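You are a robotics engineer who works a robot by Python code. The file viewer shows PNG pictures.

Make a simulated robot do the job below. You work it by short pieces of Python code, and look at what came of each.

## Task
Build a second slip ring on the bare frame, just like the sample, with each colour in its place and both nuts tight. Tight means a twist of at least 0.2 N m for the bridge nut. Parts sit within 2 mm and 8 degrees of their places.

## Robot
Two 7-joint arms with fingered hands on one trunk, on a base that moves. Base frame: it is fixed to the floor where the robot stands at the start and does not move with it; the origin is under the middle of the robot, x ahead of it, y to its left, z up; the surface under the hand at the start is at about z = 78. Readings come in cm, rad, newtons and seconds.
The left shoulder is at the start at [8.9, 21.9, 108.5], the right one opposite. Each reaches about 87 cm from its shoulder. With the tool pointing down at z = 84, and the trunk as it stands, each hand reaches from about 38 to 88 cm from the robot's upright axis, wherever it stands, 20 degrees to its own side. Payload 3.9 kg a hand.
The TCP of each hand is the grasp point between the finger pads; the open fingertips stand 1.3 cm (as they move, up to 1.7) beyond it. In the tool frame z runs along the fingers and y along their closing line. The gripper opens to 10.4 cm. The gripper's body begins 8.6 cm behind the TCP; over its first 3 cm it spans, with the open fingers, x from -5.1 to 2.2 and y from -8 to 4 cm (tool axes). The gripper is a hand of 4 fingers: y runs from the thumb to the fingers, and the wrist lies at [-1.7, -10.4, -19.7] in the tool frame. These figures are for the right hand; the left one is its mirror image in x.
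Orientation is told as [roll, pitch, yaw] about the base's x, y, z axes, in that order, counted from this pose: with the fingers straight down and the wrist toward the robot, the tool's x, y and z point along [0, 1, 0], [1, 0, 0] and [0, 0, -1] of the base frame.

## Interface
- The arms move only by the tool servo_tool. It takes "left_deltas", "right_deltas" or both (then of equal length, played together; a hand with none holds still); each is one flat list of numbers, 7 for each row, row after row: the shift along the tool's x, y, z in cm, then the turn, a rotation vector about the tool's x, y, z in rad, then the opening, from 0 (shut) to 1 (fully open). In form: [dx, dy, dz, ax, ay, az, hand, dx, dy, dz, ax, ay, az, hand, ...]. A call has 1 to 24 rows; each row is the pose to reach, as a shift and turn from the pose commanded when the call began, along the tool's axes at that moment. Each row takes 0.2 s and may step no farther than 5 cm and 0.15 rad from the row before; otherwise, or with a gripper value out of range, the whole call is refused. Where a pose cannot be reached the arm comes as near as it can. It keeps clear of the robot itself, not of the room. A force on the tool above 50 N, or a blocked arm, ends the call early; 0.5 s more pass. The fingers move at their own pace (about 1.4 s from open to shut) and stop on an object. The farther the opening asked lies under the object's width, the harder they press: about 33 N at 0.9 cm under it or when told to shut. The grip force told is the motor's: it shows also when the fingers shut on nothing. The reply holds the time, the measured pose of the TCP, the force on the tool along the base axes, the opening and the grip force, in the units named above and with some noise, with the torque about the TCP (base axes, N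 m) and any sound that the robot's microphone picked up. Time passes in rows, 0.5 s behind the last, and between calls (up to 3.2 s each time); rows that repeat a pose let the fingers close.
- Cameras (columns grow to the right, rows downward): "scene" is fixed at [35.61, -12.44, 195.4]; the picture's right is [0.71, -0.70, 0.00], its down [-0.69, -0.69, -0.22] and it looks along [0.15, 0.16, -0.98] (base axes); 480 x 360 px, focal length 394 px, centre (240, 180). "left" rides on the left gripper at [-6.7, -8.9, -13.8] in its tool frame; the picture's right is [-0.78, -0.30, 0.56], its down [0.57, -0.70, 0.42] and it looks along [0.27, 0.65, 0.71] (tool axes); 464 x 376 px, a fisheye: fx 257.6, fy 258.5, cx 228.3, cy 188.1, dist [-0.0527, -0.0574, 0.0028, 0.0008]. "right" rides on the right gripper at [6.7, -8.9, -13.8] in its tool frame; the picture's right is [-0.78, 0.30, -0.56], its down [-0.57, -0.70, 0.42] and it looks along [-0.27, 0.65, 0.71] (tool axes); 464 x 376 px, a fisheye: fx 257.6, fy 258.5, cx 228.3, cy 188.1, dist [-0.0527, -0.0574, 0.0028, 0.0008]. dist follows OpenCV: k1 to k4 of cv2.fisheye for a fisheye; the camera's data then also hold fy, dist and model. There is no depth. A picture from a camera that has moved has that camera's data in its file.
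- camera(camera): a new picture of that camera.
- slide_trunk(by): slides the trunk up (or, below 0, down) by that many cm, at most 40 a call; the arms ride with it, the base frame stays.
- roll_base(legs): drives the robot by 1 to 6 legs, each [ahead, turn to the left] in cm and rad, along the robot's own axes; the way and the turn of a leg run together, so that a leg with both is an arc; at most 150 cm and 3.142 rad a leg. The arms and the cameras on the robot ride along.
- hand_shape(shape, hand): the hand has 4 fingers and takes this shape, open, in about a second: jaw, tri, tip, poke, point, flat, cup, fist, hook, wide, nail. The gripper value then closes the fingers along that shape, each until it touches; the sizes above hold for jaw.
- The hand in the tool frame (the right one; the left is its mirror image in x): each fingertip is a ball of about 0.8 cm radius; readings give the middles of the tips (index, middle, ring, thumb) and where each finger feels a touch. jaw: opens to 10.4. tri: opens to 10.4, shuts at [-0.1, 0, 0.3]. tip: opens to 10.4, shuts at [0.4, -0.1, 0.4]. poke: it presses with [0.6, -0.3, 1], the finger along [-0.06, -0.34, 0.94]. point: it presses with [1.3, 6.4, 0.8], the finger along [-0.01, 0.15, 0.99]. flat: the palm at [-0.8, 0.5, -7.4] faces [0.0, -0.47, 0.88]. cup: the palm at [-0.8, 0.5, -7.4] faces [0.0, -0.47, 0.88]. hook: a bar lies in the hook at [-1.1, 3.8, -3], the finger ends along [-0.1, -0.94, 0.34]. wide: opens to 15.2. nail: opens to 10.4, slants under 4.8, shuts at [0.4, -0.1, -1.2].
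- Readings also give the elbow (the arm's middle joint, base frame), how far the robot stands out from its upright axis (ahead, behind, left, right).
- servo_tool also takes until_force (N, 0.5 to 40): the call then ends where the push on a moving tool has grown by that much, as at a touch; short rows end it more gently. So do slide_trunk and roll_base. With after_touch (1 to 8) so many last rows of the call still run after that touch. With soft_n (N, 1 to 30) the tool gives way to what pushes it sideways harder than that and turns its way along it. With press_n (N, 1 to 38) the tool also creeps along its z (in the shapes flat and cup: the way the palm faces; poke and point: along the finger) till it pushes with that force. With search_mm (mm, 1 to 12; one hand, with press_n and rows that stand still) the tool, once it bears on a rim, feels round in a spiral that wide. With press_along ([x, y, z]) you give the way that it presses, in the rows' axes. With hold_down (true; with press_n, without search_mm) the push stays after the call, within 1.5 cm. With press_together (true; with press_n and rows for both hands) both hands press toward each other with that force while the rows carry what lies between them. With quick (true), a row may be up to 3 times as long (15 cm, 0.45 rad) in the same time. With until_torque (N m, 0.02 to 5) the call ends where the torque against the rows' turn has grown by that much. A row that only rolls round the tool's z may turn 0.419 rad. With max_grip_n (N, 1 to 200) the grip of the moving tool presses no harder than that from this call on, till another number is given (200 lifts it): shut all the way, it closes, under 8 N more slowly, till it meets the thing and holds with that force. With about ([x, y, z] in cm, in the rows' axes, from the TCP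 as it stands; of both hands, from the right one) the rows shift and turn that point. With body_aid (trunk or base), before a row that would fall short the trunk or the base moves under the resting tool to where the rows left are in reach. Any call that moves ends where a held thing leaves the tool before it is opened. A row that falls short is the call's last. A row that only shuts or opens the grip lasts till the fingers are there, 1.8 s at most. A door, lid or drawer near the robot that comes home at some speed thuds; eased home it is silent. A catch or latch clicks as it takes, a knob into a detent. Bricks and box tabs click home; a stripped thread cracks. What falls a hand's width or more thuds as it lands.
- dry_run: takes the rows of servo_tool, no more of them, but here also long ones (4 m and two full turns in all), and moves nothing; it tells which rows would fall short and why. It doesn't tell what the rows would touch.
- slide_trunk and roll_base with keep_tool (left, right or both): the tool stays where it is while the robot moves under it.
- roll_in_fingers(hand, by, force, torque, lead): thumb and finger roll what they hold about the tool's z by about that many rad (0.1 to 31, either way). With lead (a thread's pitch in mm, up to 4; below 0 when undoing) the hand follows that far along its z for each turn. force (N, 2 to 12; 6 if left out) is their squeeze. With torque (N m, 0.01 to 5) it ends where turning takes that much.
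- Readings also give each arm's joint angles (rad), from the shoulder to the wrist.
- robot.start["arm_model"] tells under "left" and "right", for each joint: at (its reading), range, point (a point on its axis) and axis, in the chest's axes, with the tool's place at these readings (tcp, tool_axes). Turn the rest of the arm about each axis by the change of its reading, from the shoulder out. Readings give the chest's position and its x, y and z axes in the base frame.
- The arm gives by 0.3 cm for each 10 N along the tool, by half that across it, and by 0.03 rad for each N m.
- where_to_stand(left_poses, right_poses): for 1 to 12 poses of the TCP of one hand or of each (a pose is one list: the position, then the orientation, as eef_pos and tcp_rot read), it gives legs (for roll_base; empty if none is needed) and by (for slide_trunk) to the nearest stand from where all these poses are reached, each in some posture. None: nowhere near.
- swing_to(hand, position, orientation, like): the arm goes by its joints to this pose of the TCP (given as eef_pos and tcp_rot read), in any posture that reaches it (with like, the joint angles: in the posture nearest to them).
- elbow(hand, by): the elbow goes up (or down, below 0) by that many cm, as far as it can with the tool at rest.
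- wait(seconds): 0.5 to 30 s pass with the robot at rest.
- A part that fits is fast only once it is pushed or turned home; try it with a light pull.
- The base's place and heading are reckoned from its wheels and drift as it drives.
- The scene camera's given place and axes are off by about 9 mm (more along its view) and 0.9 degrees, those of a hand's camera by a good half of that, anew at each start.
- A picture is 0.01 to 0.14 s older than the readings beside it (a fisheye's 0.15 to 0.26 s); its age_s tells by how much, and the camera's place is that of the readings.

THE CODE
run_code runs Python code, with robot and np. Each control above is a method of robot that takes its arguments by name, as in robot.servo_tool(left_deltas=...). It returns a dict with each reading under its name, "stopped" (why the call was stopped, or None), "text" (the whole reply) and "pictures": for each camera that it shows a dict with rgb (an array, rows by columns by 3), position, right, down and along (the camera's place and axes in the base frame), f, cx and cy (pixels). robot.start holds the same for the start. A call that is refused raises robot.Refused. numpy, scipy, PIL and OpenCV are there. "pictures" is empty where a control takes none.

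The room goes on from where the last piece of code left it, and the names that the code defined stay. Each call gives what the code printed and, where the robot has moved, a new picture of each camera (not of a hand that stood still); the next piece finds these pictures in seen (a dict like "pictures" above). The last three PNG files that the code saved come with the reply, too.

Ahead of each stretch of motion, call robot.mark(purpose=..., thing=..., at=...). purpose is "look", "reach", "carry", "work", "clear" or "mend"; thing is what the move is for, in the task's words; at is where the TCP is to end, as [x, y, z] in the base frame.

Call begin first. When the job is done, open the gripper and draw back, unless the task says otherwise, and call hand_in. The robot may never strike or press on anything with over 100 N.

Request:
begin()

```text
The code runs in /workdir/runs/start0.
time: 0.0
left_eef_pos: [58.2, 16.86, 113.02]
left_tcp_rot: [0.001, -0.001, 0.001]
left_contact_force: [-0.5, 0.0, 0.2]
left_wrist_torque: [0.03, -0.01, 0.03]
left_opening: 10.39
left_gripper_force: 0.1
left_shape: jaw
left_fingertips: [[-1.24, 5.93, 0.33], [1.12, 6.05, 0.38], [3.5, 6.11, 0.02], [-0.01, -6.0, 0.14]]
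left_joint angles: [1.197, 0.817, -0.358, 1.894, 0.981, -2.011, 0.853]
left_elbow: [33.56, 36.61, 105.95]
right_eef_pos: [55.08, -25.59, 115.4]
right_tcp_rot: [0.001, -0.001, 0.0]
right_contact_force: [0.1, 0.3, -0.3]
right_wrist_torque: [0.01, 0.02, 0.01]
right_opening: 10.36
right_gripper_force: 0.1
right_shape: jaw
right_fingertips: [[1.21, 5.86, 0.24], [-1.1, 6.07, 0.4], [-3.47, 5.9, -0.05], [0.04, -6.03, 0.17]]
right_joint angles: [1.134, 1.197, -0.29, 1.967, 1.295, -1.883, 0.805]
right_elbow: [27.15, -44.75, 109.48]
trunk travel left (down, up): [-52.5, 41.5]
robot x, y, heading: [0.48, 0.17, -0.002]
stands out: [66.0, 23.5, 44.5, 52.6]
chest position: [0.06, 0.05, 107.2]
chest axes: [[1.0, 0.0, -0.0002], [0.0, 1.0, 0.0], [0.0002, 0.0, 1.0]]
at 0 s; pictures: scene, right, left
```

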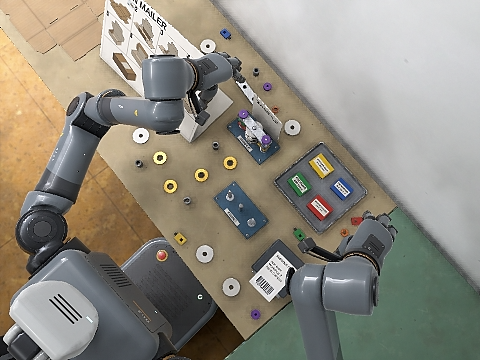

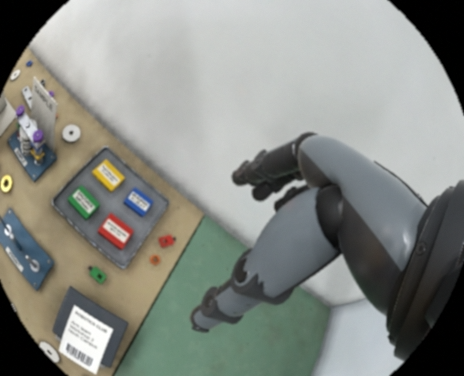

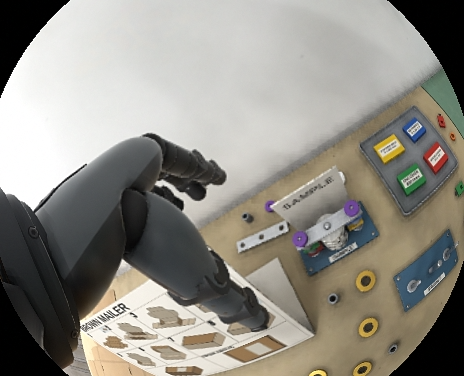

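```python
import numpy as np, cv2
from PIL import Image
print(robot.start.keys())
P=robot.start['pictures']
for k,v in P.items():
    print(k,{a:(b if a!='rgb' else b.shape) for a,b in v.items()})
def crop(pic,box,s,name):
    im=Image.fromarray(pic['rgb']).crop(box)
    im=im.resize((int(im.width*s),int(im.height*s)),Image.BICUBIC); im.save(name)
crop(P['scene'],(120,10,400,340),4,'a.png')
crop(P['left'],(220,90,464,376),4.5,'b.png')
crop(P['right'],(0,40,220,376),4,'c.png')
print(robot.start['arm_model'])
```

```text
dict_keys(['stopped', 'text', 'time', 'left_eef_pos', 'left_tcp_rot', 'left_contact_force', 'left_wrist_torque', 'left_opening', 'left_gripper_force', 'left_shape', 'left_fingertips', 'left_joint angles', 'left_elbow', 'right_eef_pos', 'right_tcp_rot', 'right_contact_force', 'right_wrist_torque', 'right_opening', 'right_gripper_force', 'right_shape', 'right_fingertips', 'right_joint angles', 'right_elbow', 'trunk travel left (down, up)', 'robot x, y, heading', 'stands out', 'chest position', 'chest axes', 'pictures', 'arm_model'])
scene {'position': array([ 35.61, -12.44, 195.4 ]), 'right': array([ 0.7121, -0.7021,  0.    ]), 'down': array([-0.6851, -0.6948, -0.219 ]), 'along': array([ 0.1538,  0.156 , -0.9757]), 'f': 394.5, 'cx': 240.0, 'cy': 180.0, 'age_s': 0.038, 'rgb': (360, 480, 3)}
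right {'position': array([ 46.08, -19.01, 129.2 ]), 'right': array([ 0.2944, -0.7761,  0.5576]), 'down': array([-0.7021, -0.5716, -0.4248]), 'along': array([ 0.6483, -0.2664, -0.7132]), 'f': 257.6, 'cx': 228.3, 'cy': 188.1, 'fy': 258.5, 'dist': array([-0.0527, -0.0574,  0.0028,  0.0008]), 'model': 'fisheye', 'age_s': 0.183, 'rgb': (376, 464, 3)}
left {'position': array([ 49.37,  10.15, 126.77]), 'right': array([-0.2959, -0.7768, -0.5559]), 'down': array([-0.7019,  0.5715, -0.4251]), 'along': array([ 0.648 ,  0.2644, -0.7143]), 'f': 257.6, 'cx': 228.3, 'cy': 188.1, 'fy': 258.5, 'dist': array([-0.0527, -0.0574,  0.0028,  0.0008]), 'model': 'fisheye', 'age_s': 0.176, 'rgb': (376, 464, 3)}
{'left': {'at': [1.19712, 0.81647, -0.35762, 1.89403, 0.98053, -2.0101, 0.85382], 'range': [[-1.15192, 2.96706], [-0.40143, 2.56563], [-2.56563, 2.56563], [0.03491, 2.51327], [-2.86234, 2.86234], [-2.00713, 2.00713], [-3.00197, 3.00197]], 'point': [[6.98, 15.36, 0.01], [8.89, 21.92, 1.25], [15.91, 26.83, -0.11], [33.8, 36.7, -1.26], [38.96, 30.36, 6.55], [47.75, 18.59, 25.51], [51.06, 18.6, 21.12]], 'axis': [[0.0001, -0.9553, -0.2955], [0.3649, -0.2751, 0.8895], [-0.8096, -0.5656, 0.1572], [0.303, -0.6319, -0.7134], [-0.2196, 0.6821, -0.6975], [-0.6018, -0.6574, -0.4535], [-0.6016, -0.0003, 0.7988]], 'slides': [False, False, False, False, False, False, False], 'tcp': [58.19, 16.92, 5.85], 'tool_axes': [[-0.0005, 1.0, 0.0], [1.0, 0.0005, -0.0003], [-0.0003, 0.0, -1.0]]}, 'right': {'at': [1.13411, 1.19695, -0.28938, 1.96629, 1.29503, -1.88251, 0.80477], 'range': [[-1.15192, 2.96706], [-0.40143, 2.56563], [-2.56563, 2.56563], [0.03491, 2.51327], [-2.86234, 2.86234], [-2.00713, 2.00713], [-3.00197, 3.00197]], 'point': [[6.98, -15.35, 0.01], [8.84, -21.95, 1.14], [13.75, -29.1, 0.96], [27.0, -44.61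, 2.58], [32.99, -38.93, 10.32], [44.47, -27.31, 27.87], [47.78, -27.31, 23.48]], 'axis': [[-0.0001, -0.9553, 0.2956], [-0.4227, -0.2678, -0.8658], [0.5654, -0.8245, -0.021], [-0.5581, -0.4013, 0.7263], [0.3425, 0.6858, 0.6421], [0.5753, -0.6935, 0.4338], [0.602, -0.0002, -0.7985]], 'slides': [False, False, False, False, False, False, False], 'tcp': [54.92, -25.63, 8.21], 'tool_axes': [[0.0002, 1.0, 0.0], [1.0, -0.0002, 0.0002], [0.0002, 0.0, -1.0]]}}
at 0 s; pictures: a.png, b.png, c.png
```

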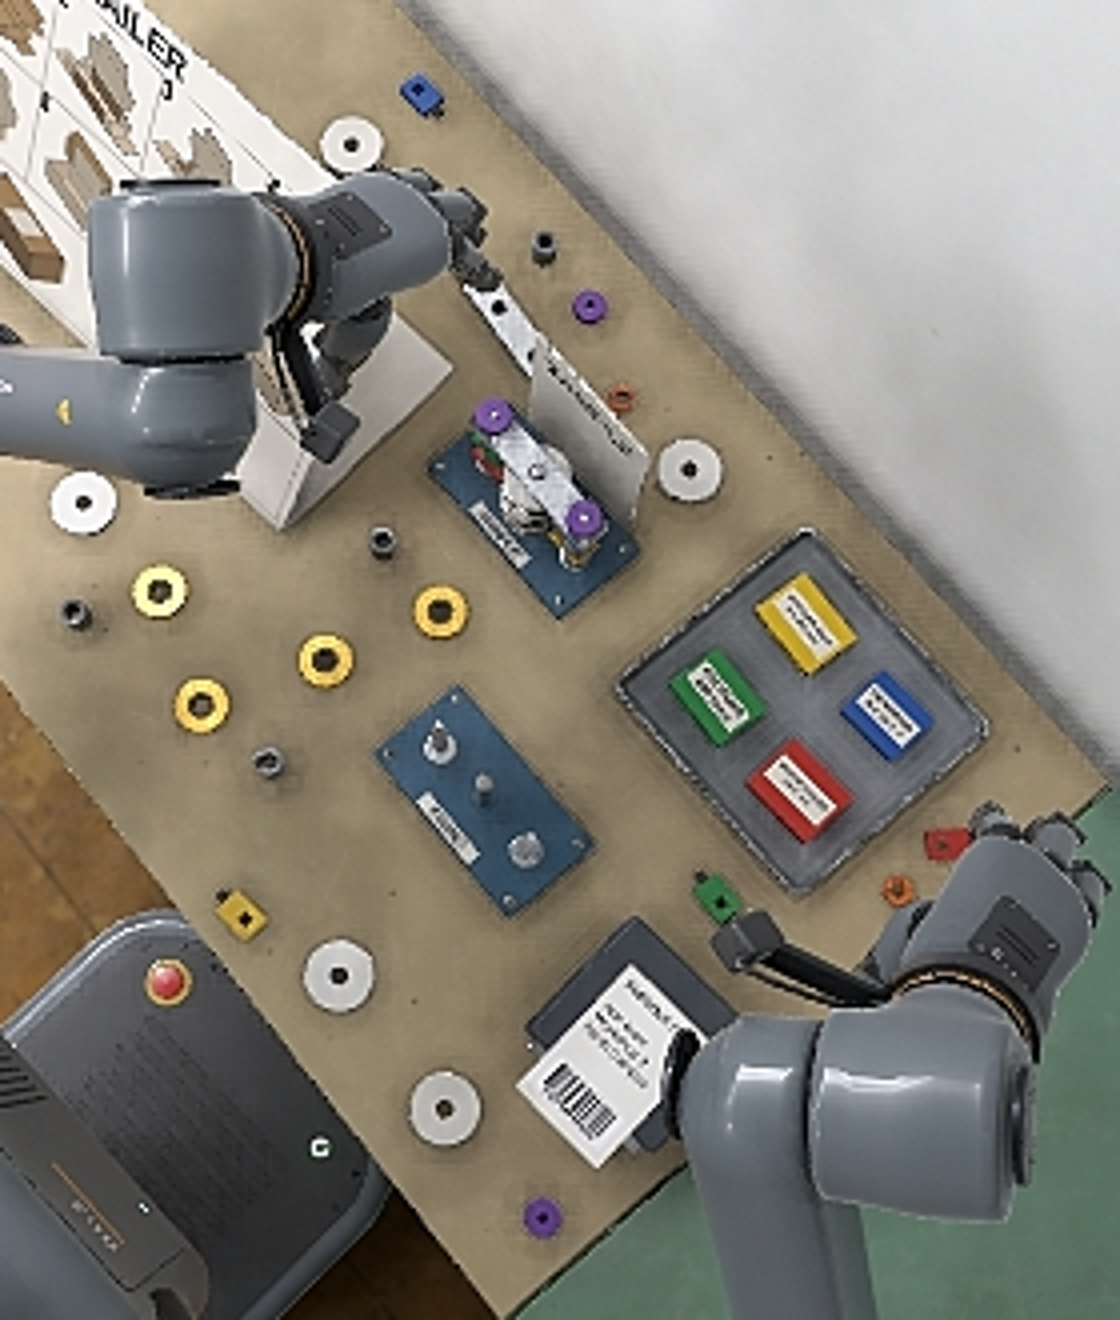

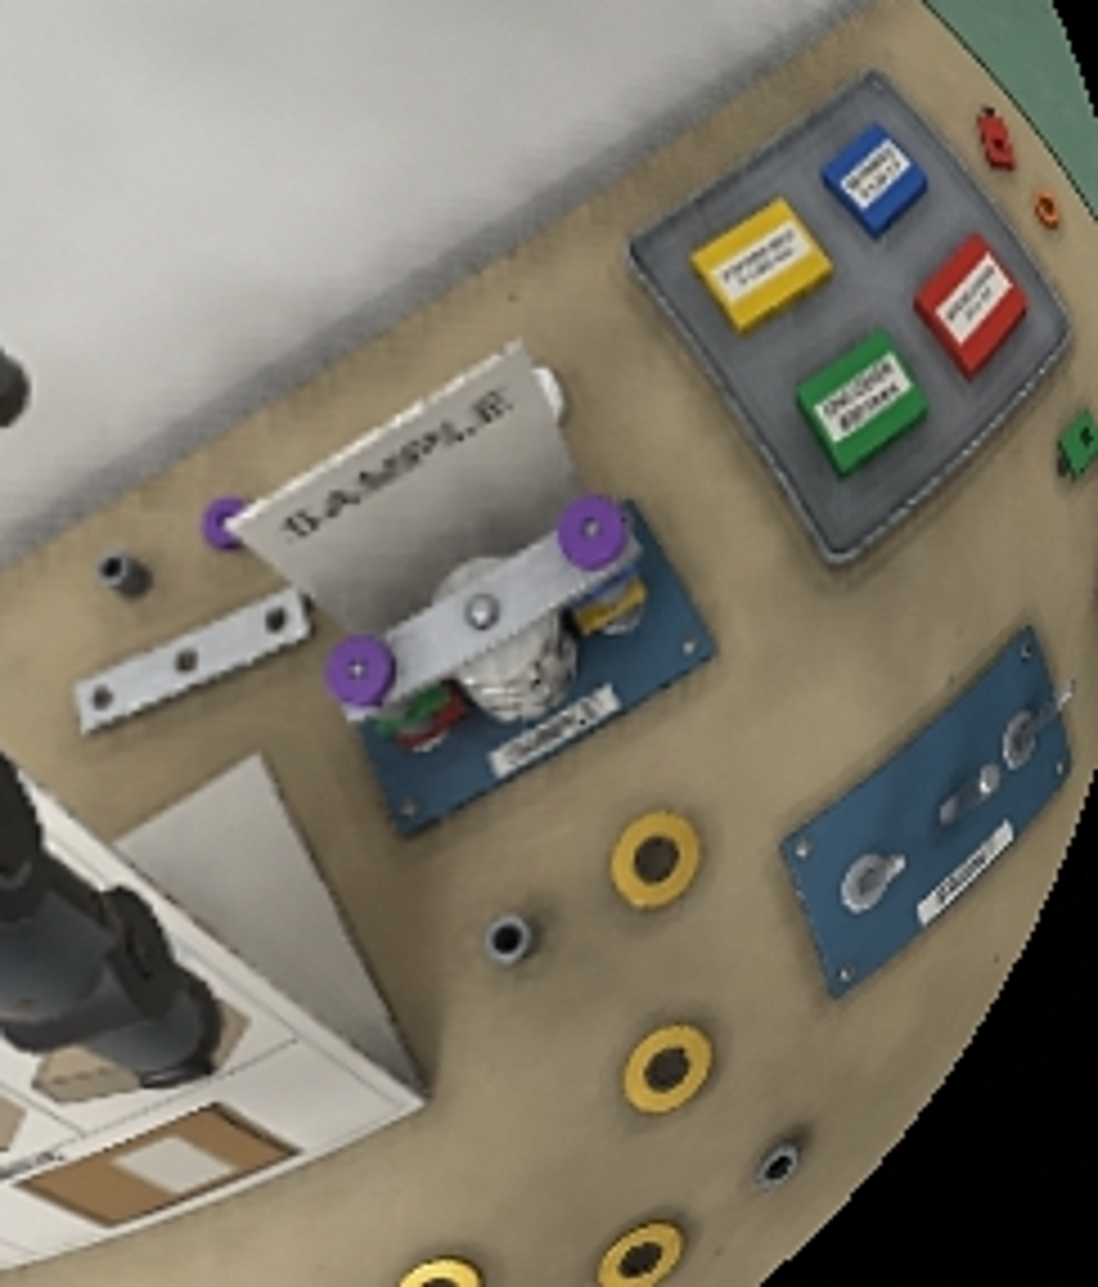

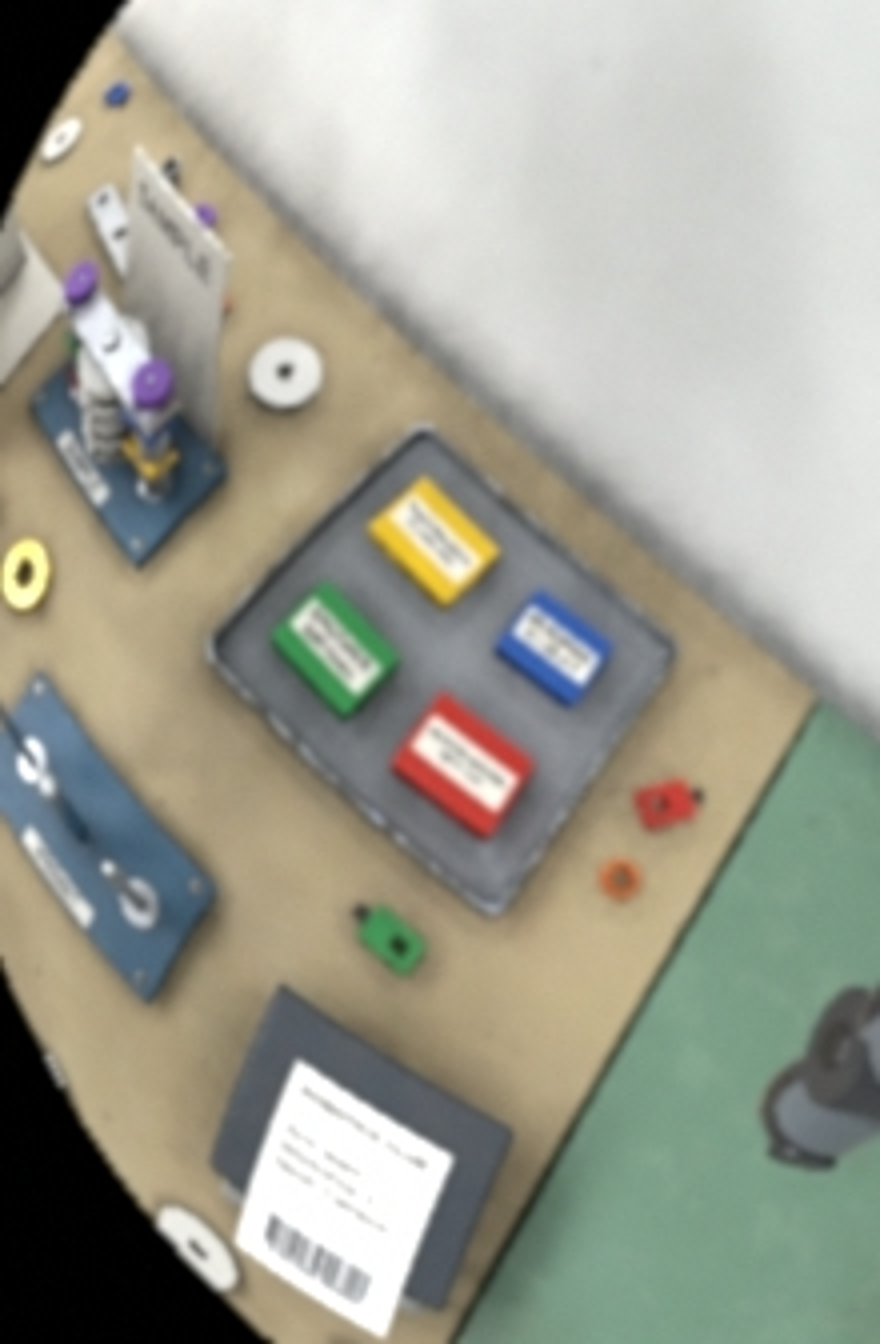

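```python
from scipy.spatial.transform import Rotation as Rot
def avgpic(cam,n=8):
    ims=[];p=None
    for i in range(n):
        r=robot.camera(camera=cam); p=r['pictures'][cam]; ims.append(p['rgb'].astype(float))
    p=dict(p); p['rgb']=np.clip(np.mean(ims,0)+.5,0,255).astype(np.uint8); return p
def ray(p,uv):
    uv=np.atleast_2d(np.array(uv,float))
    if 'dist' in p:
        x=(uv[:,0]-p['cx'])/p['f']; y=(uv[:,1]-p['cy'])/p['fy']
        td=np.hypot(x,y); k=p['dist']; t=td.copy()
        for i in range(30):
            f=t*(1+k[0]*t**2+k[1]*t**4+k[2]*t**6+k[3]*t**8)-td
            df=1+3*k[0]*t**2+5*k[1]*t**4+7*k[2]*t**6+9*k[3]*t**8
            t=t-f/df
        s=np.sin(t)/np.maximum(td,1e-9)
        d=np.stack([x*s,y*s,np.cos(t)],1)
    else:
        d=np.stack([(uv[:,0]-p['cx'])/p['f'],(uv[:,1]-p['cy'])/p['f'],np.ones(len(uv))],1)
    R=np.stack([p['right'],p['down'],p['along']],1)
    d=d@R.T
    return d/np.linalg.norm(d,axis=1,keepdims=True)
def proj(p,X):
    X=np.atleast_2d(np.array(X,float))
    R=np.stack([p['right'],p['down'],p['along']],1)
    c=(X-p['position'])@R
    if 'dist' in p:
        r=np.hypot(c[:,0],c[:,1]); t=np.arctan2(r,c[:,2]); k=p['dist']
        td=t*(1+k[0]*t**2+k[1]*t**4+k[2]*t**6+k[3]*t**8)
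        return np.stack([p['cx']+p['f']*td*c[:,0]/np.maximum(r,1e-9),p['cy']+p['fy']*td*c[:,1]/np.maximum(r,1e-9)],1)
    return np.stack([p['cx']+p['f']*c[:,0]/c[:,2],p['cy']+p['f']*c[:,1]/c[:,2]],1)
def onz(p,uv,z):
    d=ray(p,uv); t=(z-p['position'][2])/d[:,2]
    return p['position']+d*t[:,None]
def tri(obs):
    A=np.zeros((3,3));b=np.zeros(3)
    for p,uv in obs:
        d=ray(p,uv)[0]; M=np.eye(3)-np.outer(d,d); A+=M; b+=M@p['position']
    X=np.linalg.solve(A,b)
    return X,[np.round(proj(p,X)[0]-uv,1) for p,uv in obs]
def ortho(p,x0,x1,y0,y1,z,s):
    # top view: up = +x, left = +y
    xs=np.arange(x1,x0,-1/s); ys=np.arange(y1,y0,-1/s)
    Y,X=np.meshgrid(ys,xs)
    uv=proj(p,np.stack([X.ravel(),Y.ravel(),np.full(X.size,z)],1)).astype(np.float32)
    return cv2.remap(p['rgb'],uv[:,0].reshape(X.shape),uv[:,1].reshape(X.shape),cv2.INTER_CUBIC)
def grid(im,x0,x1,y0,y1,s,step=5):
    im=im.copy()
    for x in np.arange(np.ceil(x0/step)*step,x1,step):
        v=int(round((x1-x)*s)); cv2.line(im,(0,v),(12,v),(255,0,0),1); cv2.putText(im,'%g'%x,(14,v+4),0,0.45,(255,0,0),1)
        for y in np.arange(np.ceil(y0/step)*step,y1,step):
            u=int(round((y1-y)*s)); cv2.drawMarker(im,(u,v),(255,0,0),cv2.MARKER_CROSS,5,1)
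    for y in np.arange(np.ceil(y0/step)*step,y1,step):
        u=int(round((y1-y)*s)); cv2.putText(im,'%g'%y,(u-8,14),0,0.45,(255,0,0),1)
    return im
S0=avgpic('scene',10); L0=avgpic('left',6); R0=avgpic('right',6)
for n,p in (('a',S0),('b',L0),('c',R0)):
    im=grid(ortho(p,20,85,-40,50,78,14),20,85,-40,50,14); Image.fromarray(im).save(n+'.png')
print(robot.camera(camera='scene')['text'])
```

```text
taken
at 0 s; pictures: a.png, b.png, c.png
```

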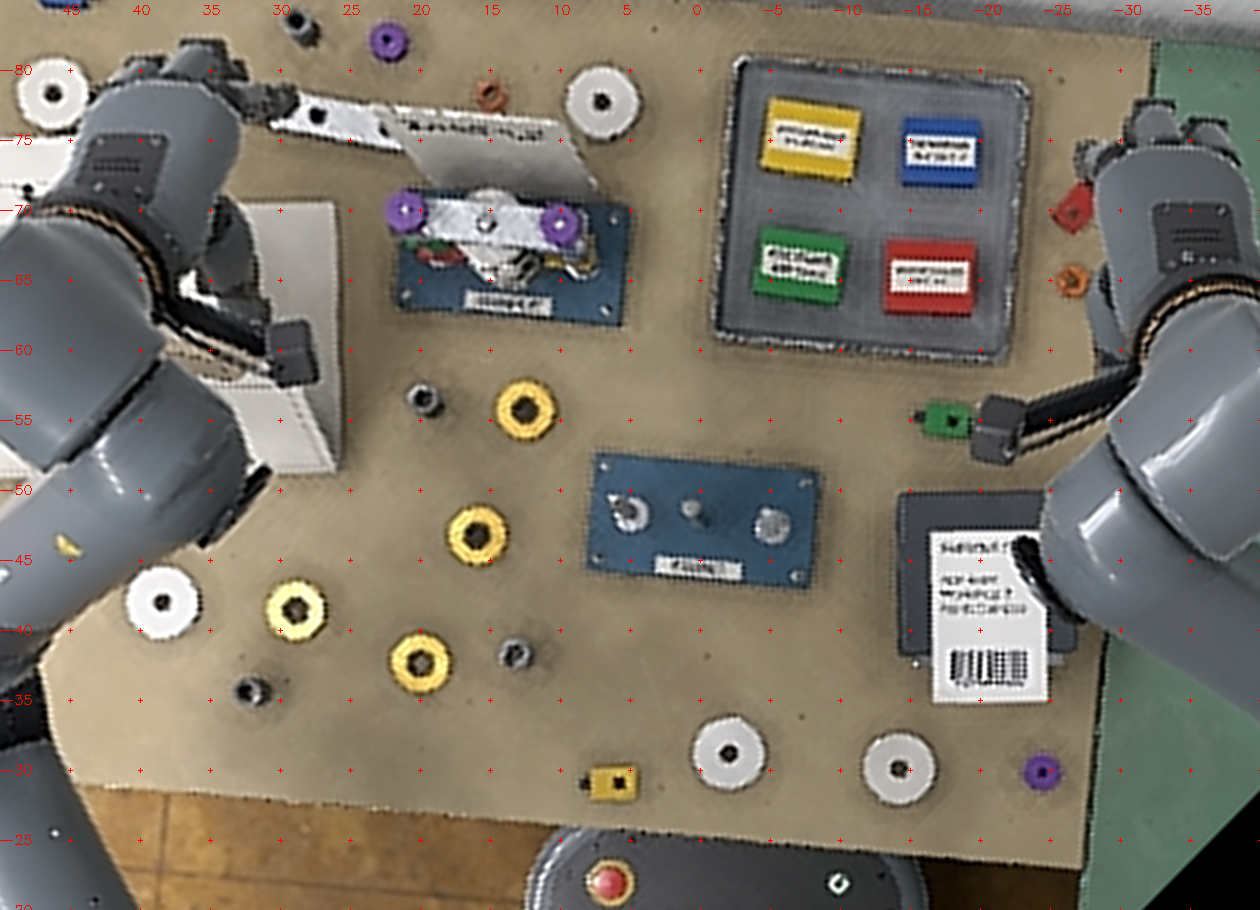

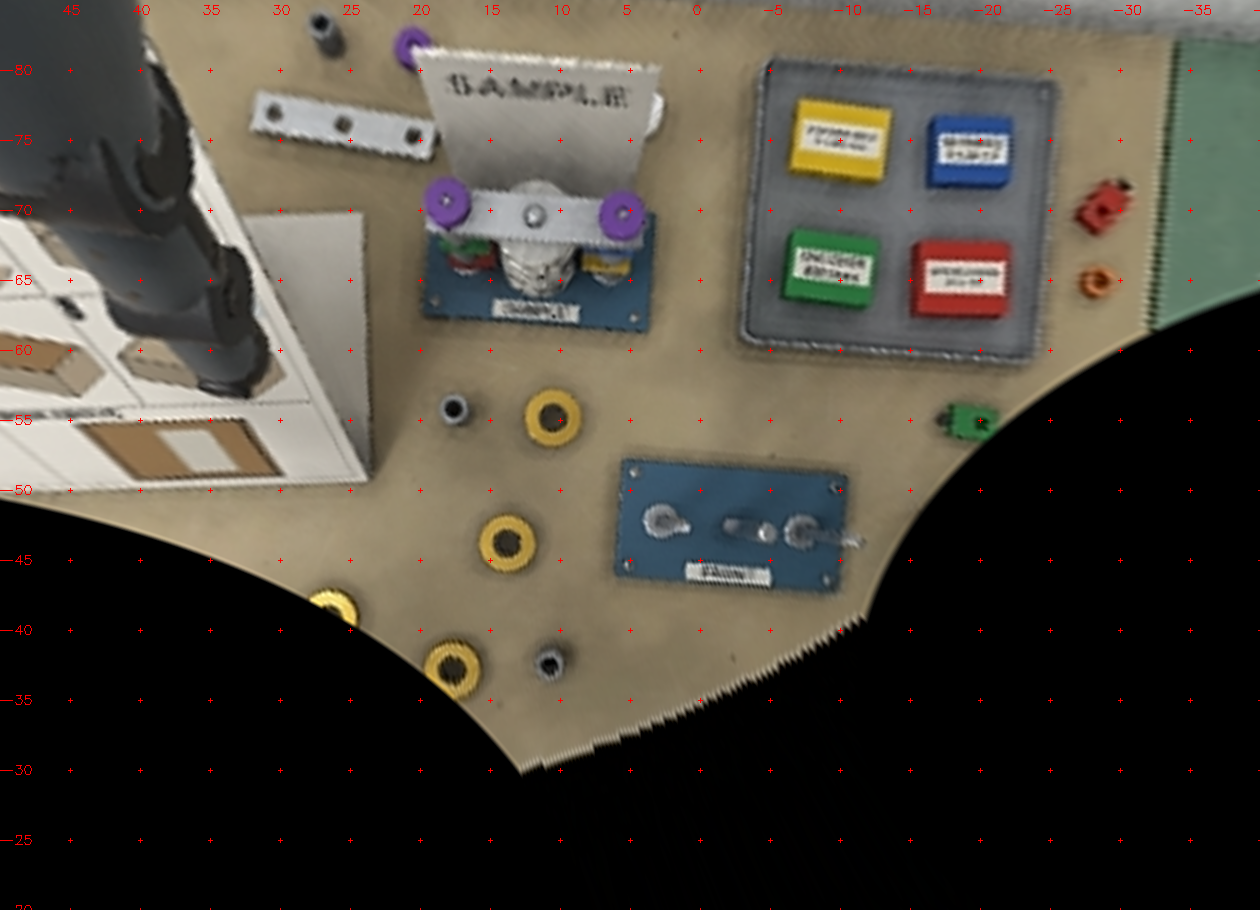

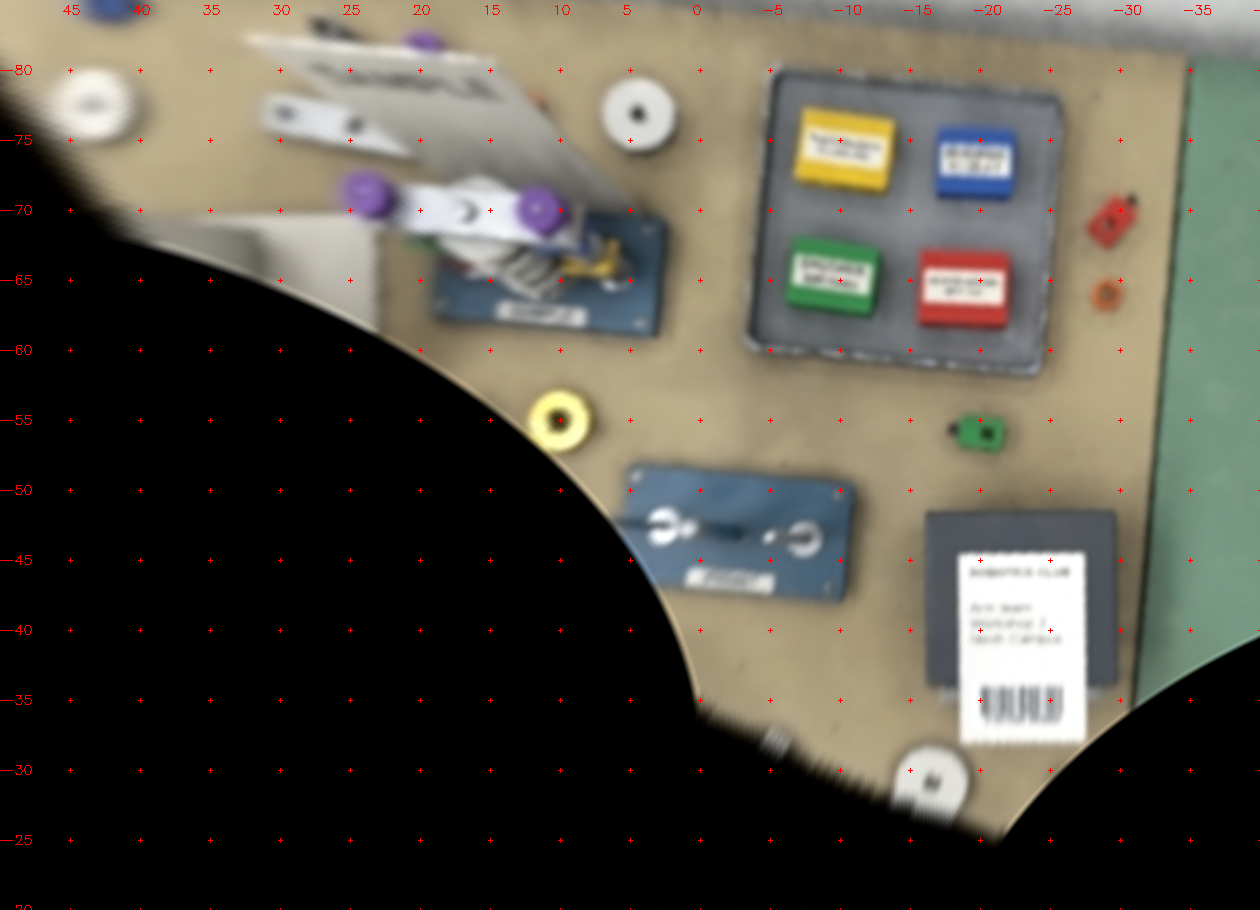

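```python
r=robot.camera(camera='left'); print(r.keys())
def cropg(pic,box,s,name=None,step=10,pts=None):
    x0,y0,x1,y1=box
    M=np.array([[s,0,-x0*s],[0,s,-y0*s]],float)
    im=cv2.warpAffine(pic['rgb'],M,(int((x1-x0)*s),int((y1-y0)*s)),flags=cv2.INTER_CUBIC)
    if step:
        for u in range(int(np.ceil(x0/step))*step,int(x1),step):
            cv2.line(im,(int((u-x0)*s),0),(int((u-x0)*s),8),(255,0,0),1); cv2.putText(im,str(u),(int((u-x0)*s)-12,20),0,0.4,(255,0,0),1)
        for v in range(int(np.ceil(y0/step))*step,int(y1),step):
            cv2.line(im,(0,int((v-y0)*s)),(8,int((v-y0)*s)),(255,0,0),1); cv2.putText(im,str(v),(10,int((v-y0)*s)+4),0,0.4,(255,0,0),1)
    if pts is not None:
        for q in pts:
            cv2.drawMarker(im,(int(round((q[0]-x0)*s)),int(round((q[1]-y0)*s))),(0,255,255),cv2.MARKER_CROSS,7,1)
    if name: Image.fromarray(im).save(name)
    return im
cropg(L0,(260,160,464,320),6,'a.png')
cropg(R0,(0,60,120,310),5,'b.png')
im=grid(ortho(S0,15,100,-40,90,78,9),15,100,-40,90,9,10); Image.fromarray(im).save('c.png')
```

```text
dict_keys(['stopped', 'text', 'taken', 'pictures'])
at 0 s; pictures: a.png, b.png, c.png
```

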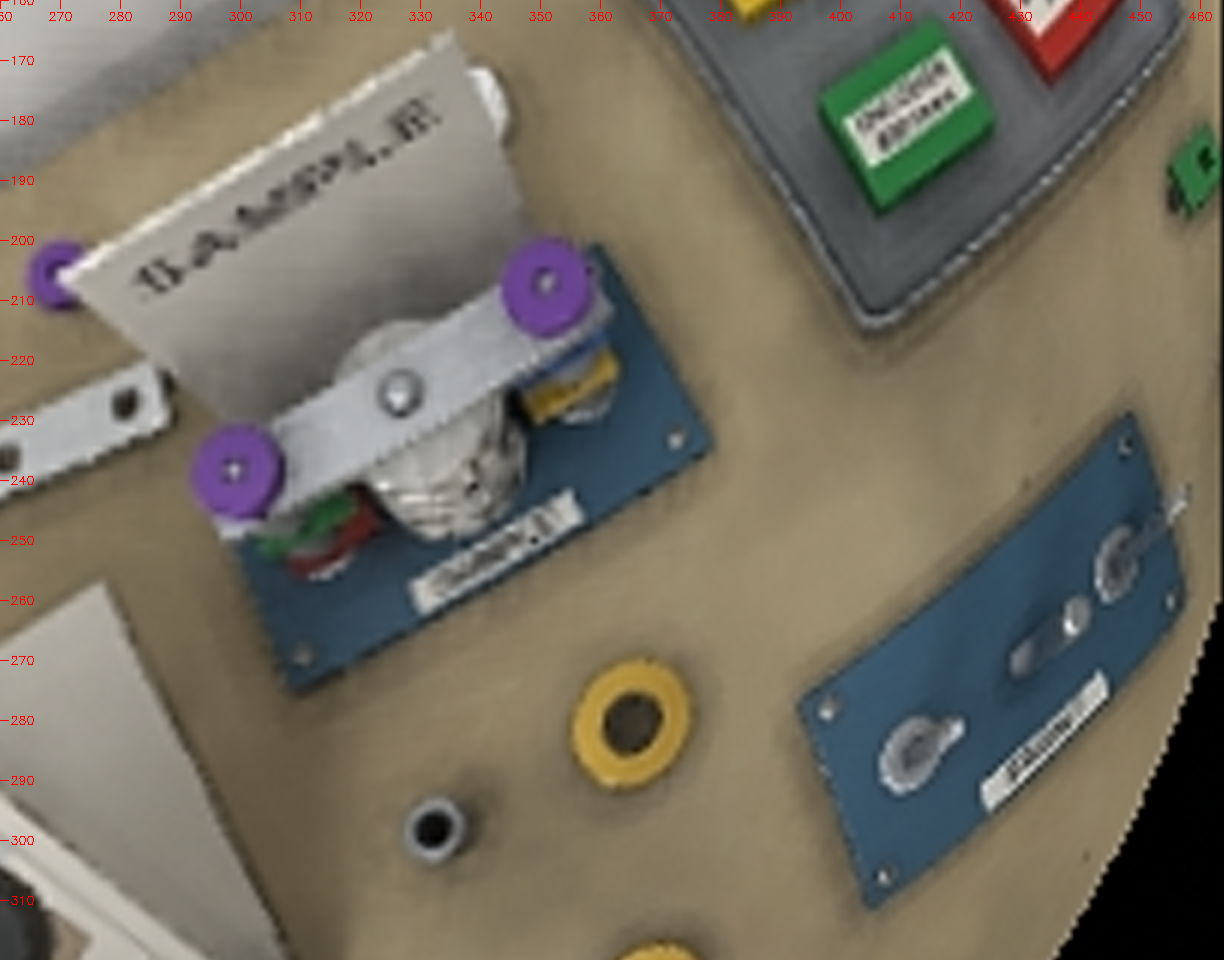

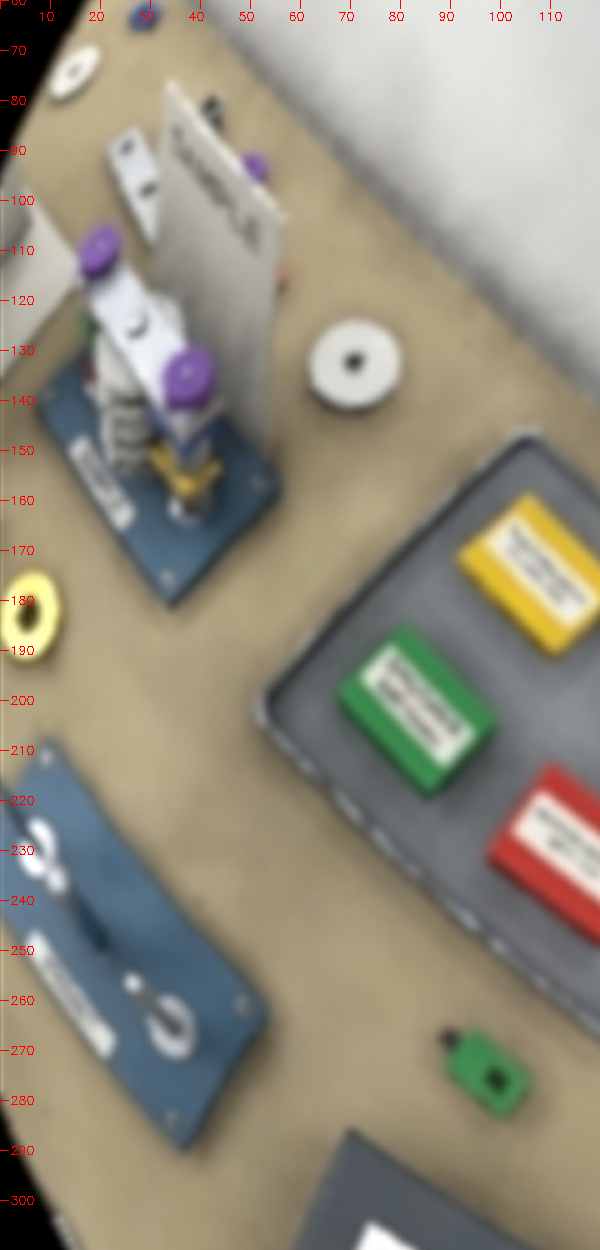

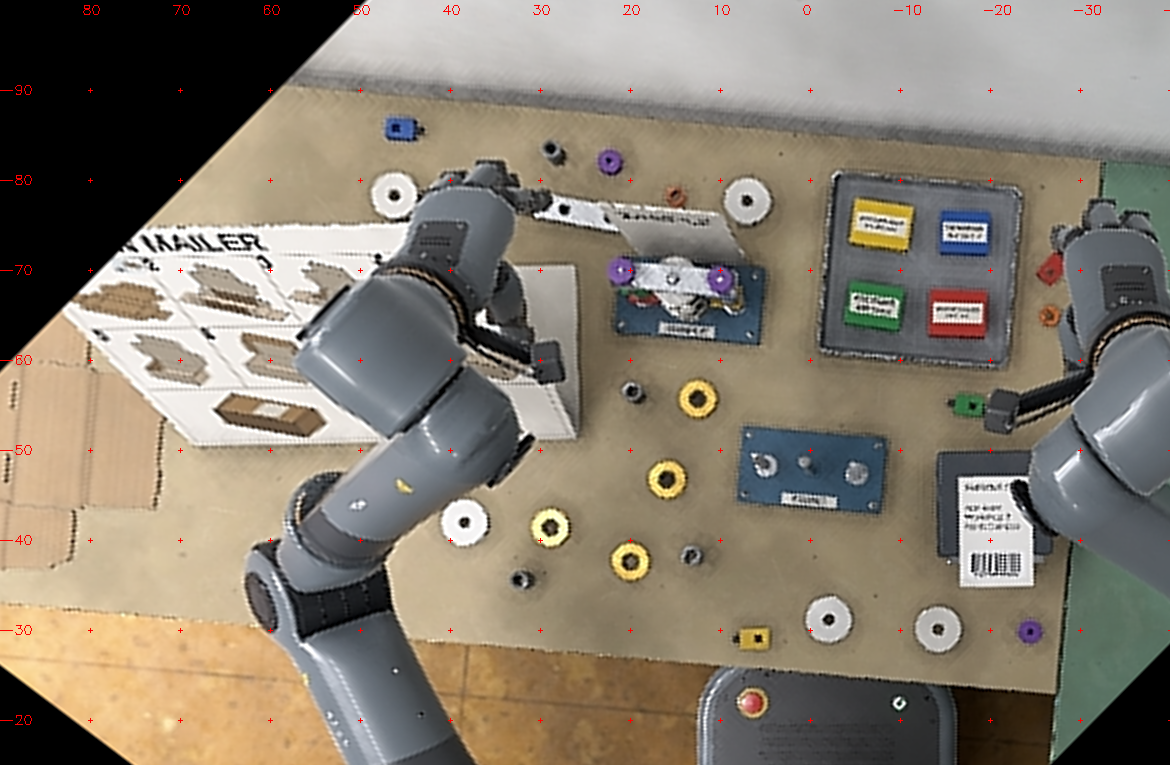

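```python
for n,a,b in [('nutL',(299,238),(20,109.5)),('nutR',(351,207),(38,134)),('signTL',(270,206),(34,76)),('signTR',(335,166),(57,103)),
  ('shaft top',(439,262.5),(11.5,236)),('postR top',(457,242.5),(26.5,256.5)),('postR collar',(446,254),(34.5,265)),('postL collar',(411.5,285.7),(7,229.5)),
  ('screwFL',(397.7,278),(9.3,211.3)),('screwFR',(447.5,234),(48.3,260.7)),('screwNR',(455,260),(34.3,283.5)),('ring',(365.3,280.3),(5.5,183)),('sscrew',(372.7,233.3),(33.7,175.5))]:
    X,e=tri([(L0,np.array(a)),(R0,np.array(b))]); print(n,X.round(2),e)
cropg(L0,(60,200,330,376),4.5,'a.png')
cropg(S0,(60,0,260,160),6,'b.png')
```

```text
nutL [67.05 16.72 86.54] [array([-0.1, -0.2]), array([-0.1,  0.1])]
nutR [66.15  6.36 86.76] [array([-0.1, -0.3]), array([-0.1,  0.2])]
signTL [71.78 17.34 92.91] [array([-0.3, -0.5]), array([-0.2,  0.3])]
signTR [70.79  5.17 92.78] [array([-0.2, -0.2]), array([-0.1,  0.2])]
shaft top [47.27 -2.29 85.92] [array([0.3, 0.9]), array([ 0.4, -0.7])]
postR top [46.77 -7.37 86.78] [array([0.2, 0.9]), array([ 0.5, -0.8])]
postR collar [46.84 -7.35 77.42] [array([0.3, 0.9]), array([ 0.5, -0.7])]
postL collar [47.64  2.86 77.66] [array([0.3, 1. ]), array([ 0.4, -0.7])]
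screwFL [51.24  4.72 77.6 ] [array([0.2, 0.6]), array([ 0.3, -0.4])]
screwFR [50.01 -9.74 77.63] [array([0.4, 1. ]), array([ 0.6, -0.9])]
screwNR [43.32 -9.08 77.78] [array([0.2, 1. ]), array([ 0.5, -0.9])]
ring [55.17 10.52 77.3 ] [array([0.2, 0.6]), array([ 0.3, -0.4])]
sscrew [62.37  4.67 77.14] [array([0.3, 0.6]), array([ 0.3, -0.5])]
at 0 s; pictures: a.png, b.png
```

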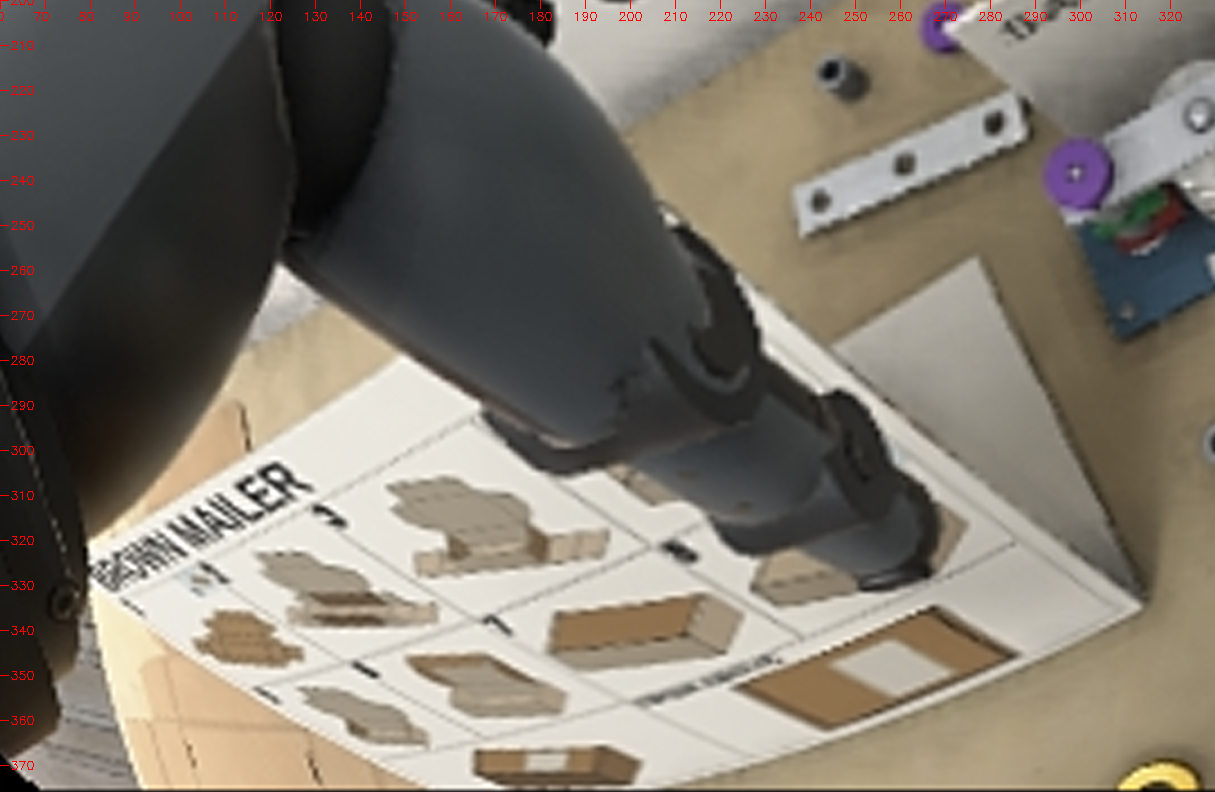

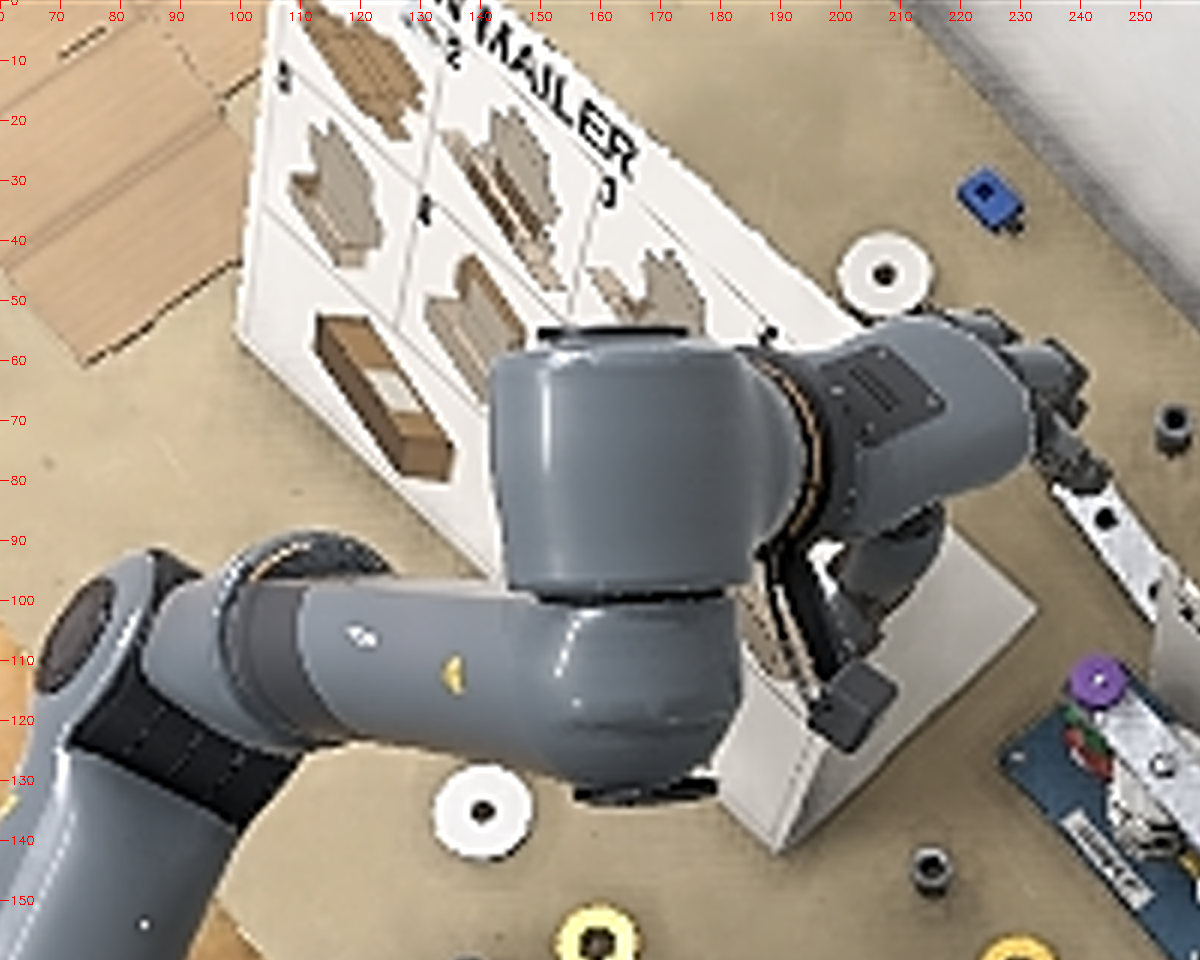

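```python
def ony(p,uv,y):
    d=ray(p,uv); t=(y-p['position'][1])/d[:,1]
    return p['position']+d*t[:,None]
print('base corner',onz(L0,[(314,334.5),(277,257)],77.5))
print('right edge on y=23.7',ony(L0,[(314,334.5),(280,305),(245,276),(229,263),(208,245)],23.7).round(1))
# top edge: intersection of planes from two cameras
def plane(p,a,b):
    d=ray(p,[a,b]); n=np.cross(d[0],d[1]); n/=np.linalg.norm(n); return n,n@p['position']
S1=dict(S0); S1['position']=S0['position']+np.array([-0.6,-2.2,0])
n1,d1=plane(L0,(148,280),(100,309)); n2,d2=plane(S1,(143,0),(204,54))
for y in (24,40,60):
    A=np.array([n1[[0,2]],n2[[0,2]]]); b=np.array([d1-n1[1]*y,d2-n2[1]*y]); print(y,np.linalg.solve(A,b))
RB=np.array([[0,1,0],[1,0,0],[0,0,-1.]]).T
def Rof(rpy): return Rot.from_euler('xyz',rpy).as_matrix()@RB
def rpyof(R): return Rot.from_matrix(R@RB.T).as_euler('xyz')
AM=robot.start['arm_model']
def fk(hand,q,chest=(0.06,0.05,107.2),pts=False):
    m=AM[hand]; R=np.eye(3); t=np.zeros(3); P=[];A=[]
    for i in range(7):
        a=np.array(m['axis'][i]); a/=np.linalg.norm(a); p=np.array(m['point'][i])
        P.append(R@p+t+chest); A.append(R@a)
        K=np.array([[0,-a[2],a[1]],[a[2],0,-a[0]],[-a[1],a[0],0]]); th=q[i]-m['at'][i]
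        Ri=np.eye(3)+np.sin(th)*K+(1-np.cos(th))*K@K
        t=R@(p-Ri@p)+t; R=R@Ri
    pos=R@np.array(m['tcp'])+t+chest; Rt=R@np.array(m['tool_axes']).T
    return (pos,Rt,np.array(P),np.array(A)) if pts else (pos,Rt)
def ik(hand,pos,R,q0,chest=(0.06,0.05,107.2),it=150):
    q=np.array(q0,float); rg=np.array(AM[hand]['range']); chest=np.array(chest)
    for i in range(it):
        p,Rt,P,A=fk(hand,q,chest,True)
        e=np.r_[(pos-p)/20,Rot.from_matrix(R@Rt.T).as_rotvec()]
        if np.linalg.norm(e)<1e-4: break
        J=np.r_[np.cross(A,p-P).T/20,A.T]
        fr=np.ones(7)
        for k in range(3):
            Jw=J*fr; dq=Jw.T@np.linalg.solve(Jw@Jw.T+1e-3*np.eye(6),e)
            bad=((q+dq*0.01<=rg[:,0]+0.02)&(dq<0))|((q+dq*0.01>=rg[:,1]-0.02)&(dq>0))
            if not bad.any(): break
            fr[bad]=0
        dq*=min(1,0.25/max(np.abs(dq).max(),1e-9))
        q=np.clip(q+dq,rg[:,0]+0.02,rg[:,1]-0.02)
    return q,np.linalg.norm(e[:3])*20,np.linalg.norm(e[3:])
for h in ('left','right'):
    print(fk(h,robot.start[h+'_joint angles'],pts=True)[:3])
```

```text
base corner [[50.7677261  23.85515941 77.5       ]
 [69.97985377 24.27213747 77.5       ]]
right edge on y=23.7 [[ 50.8  23.7  78.1]
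 [ 57.6  23.7  89.1]
 [ 61.7  23.7  97.3]
 [ 63.   23.7 100.4]
 [ 64.7  23.7 104. ]]
24 [ 67.30872294 100.92285054]
40 [ 66.56943439 101.73935147]
60 [ 65.6453237  102.75997764]
(array([ 58.23684506,  17.00179793, 113.02526538]), array([[-3.92876326e-04,  9.99999091e-01, -1.41567108e-03],
       [ 9.99999034e-01,  3.94891058e-04,  1.42330260e-03],
       [ 1.42371021e-03, -1.41511053e-03, -9.99998030e-01]]), array([[  7.04      ,  15.41      , 107.21      ],
       [  8.94990951,  21.97006774, 108.44978096],
       [ 15.96746214,  26.88388832, 107.09094965],
       [ 33.85283541,  36.76246283, 105.94260799],
       [ 39.01738993,  30.421041  , 113.74844208],
       [ 47.81897009,  18.64491405, 132.69926319],
       [ 51.12406581,  18.66081534, 128.30558712]]))
(array([ 54.96681874, -25.57111429, 115.38035442]), array([[ 1.62237406e-04,  9.99999931e-01, -4.37033308e-04],
       [ 9.99999582e-01, -1.62640158e-04, -9.21633521e-04],
       [-9.21744500e-04, -4.36883602e-04, -9.99999500e-01]]), array([[  7.04      , -15.3       , 107.21      ],
       [  8.89990413, -21.90006049, 108.33980448],
       [ 13.80934559, -29.05043648, 108.15950534],
       [ 27.05934801, -44.56066655, 109.77728129],
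       [ 33.04923381, -38.8720126 , 117.5110116 ],
       [ 44.52940859, -27.23338265, 135.04854791],
       [ 47.83661113, -27.23730555, 130.65644182]]))
at 0 s; pictures: none, as the robot has not moved
```

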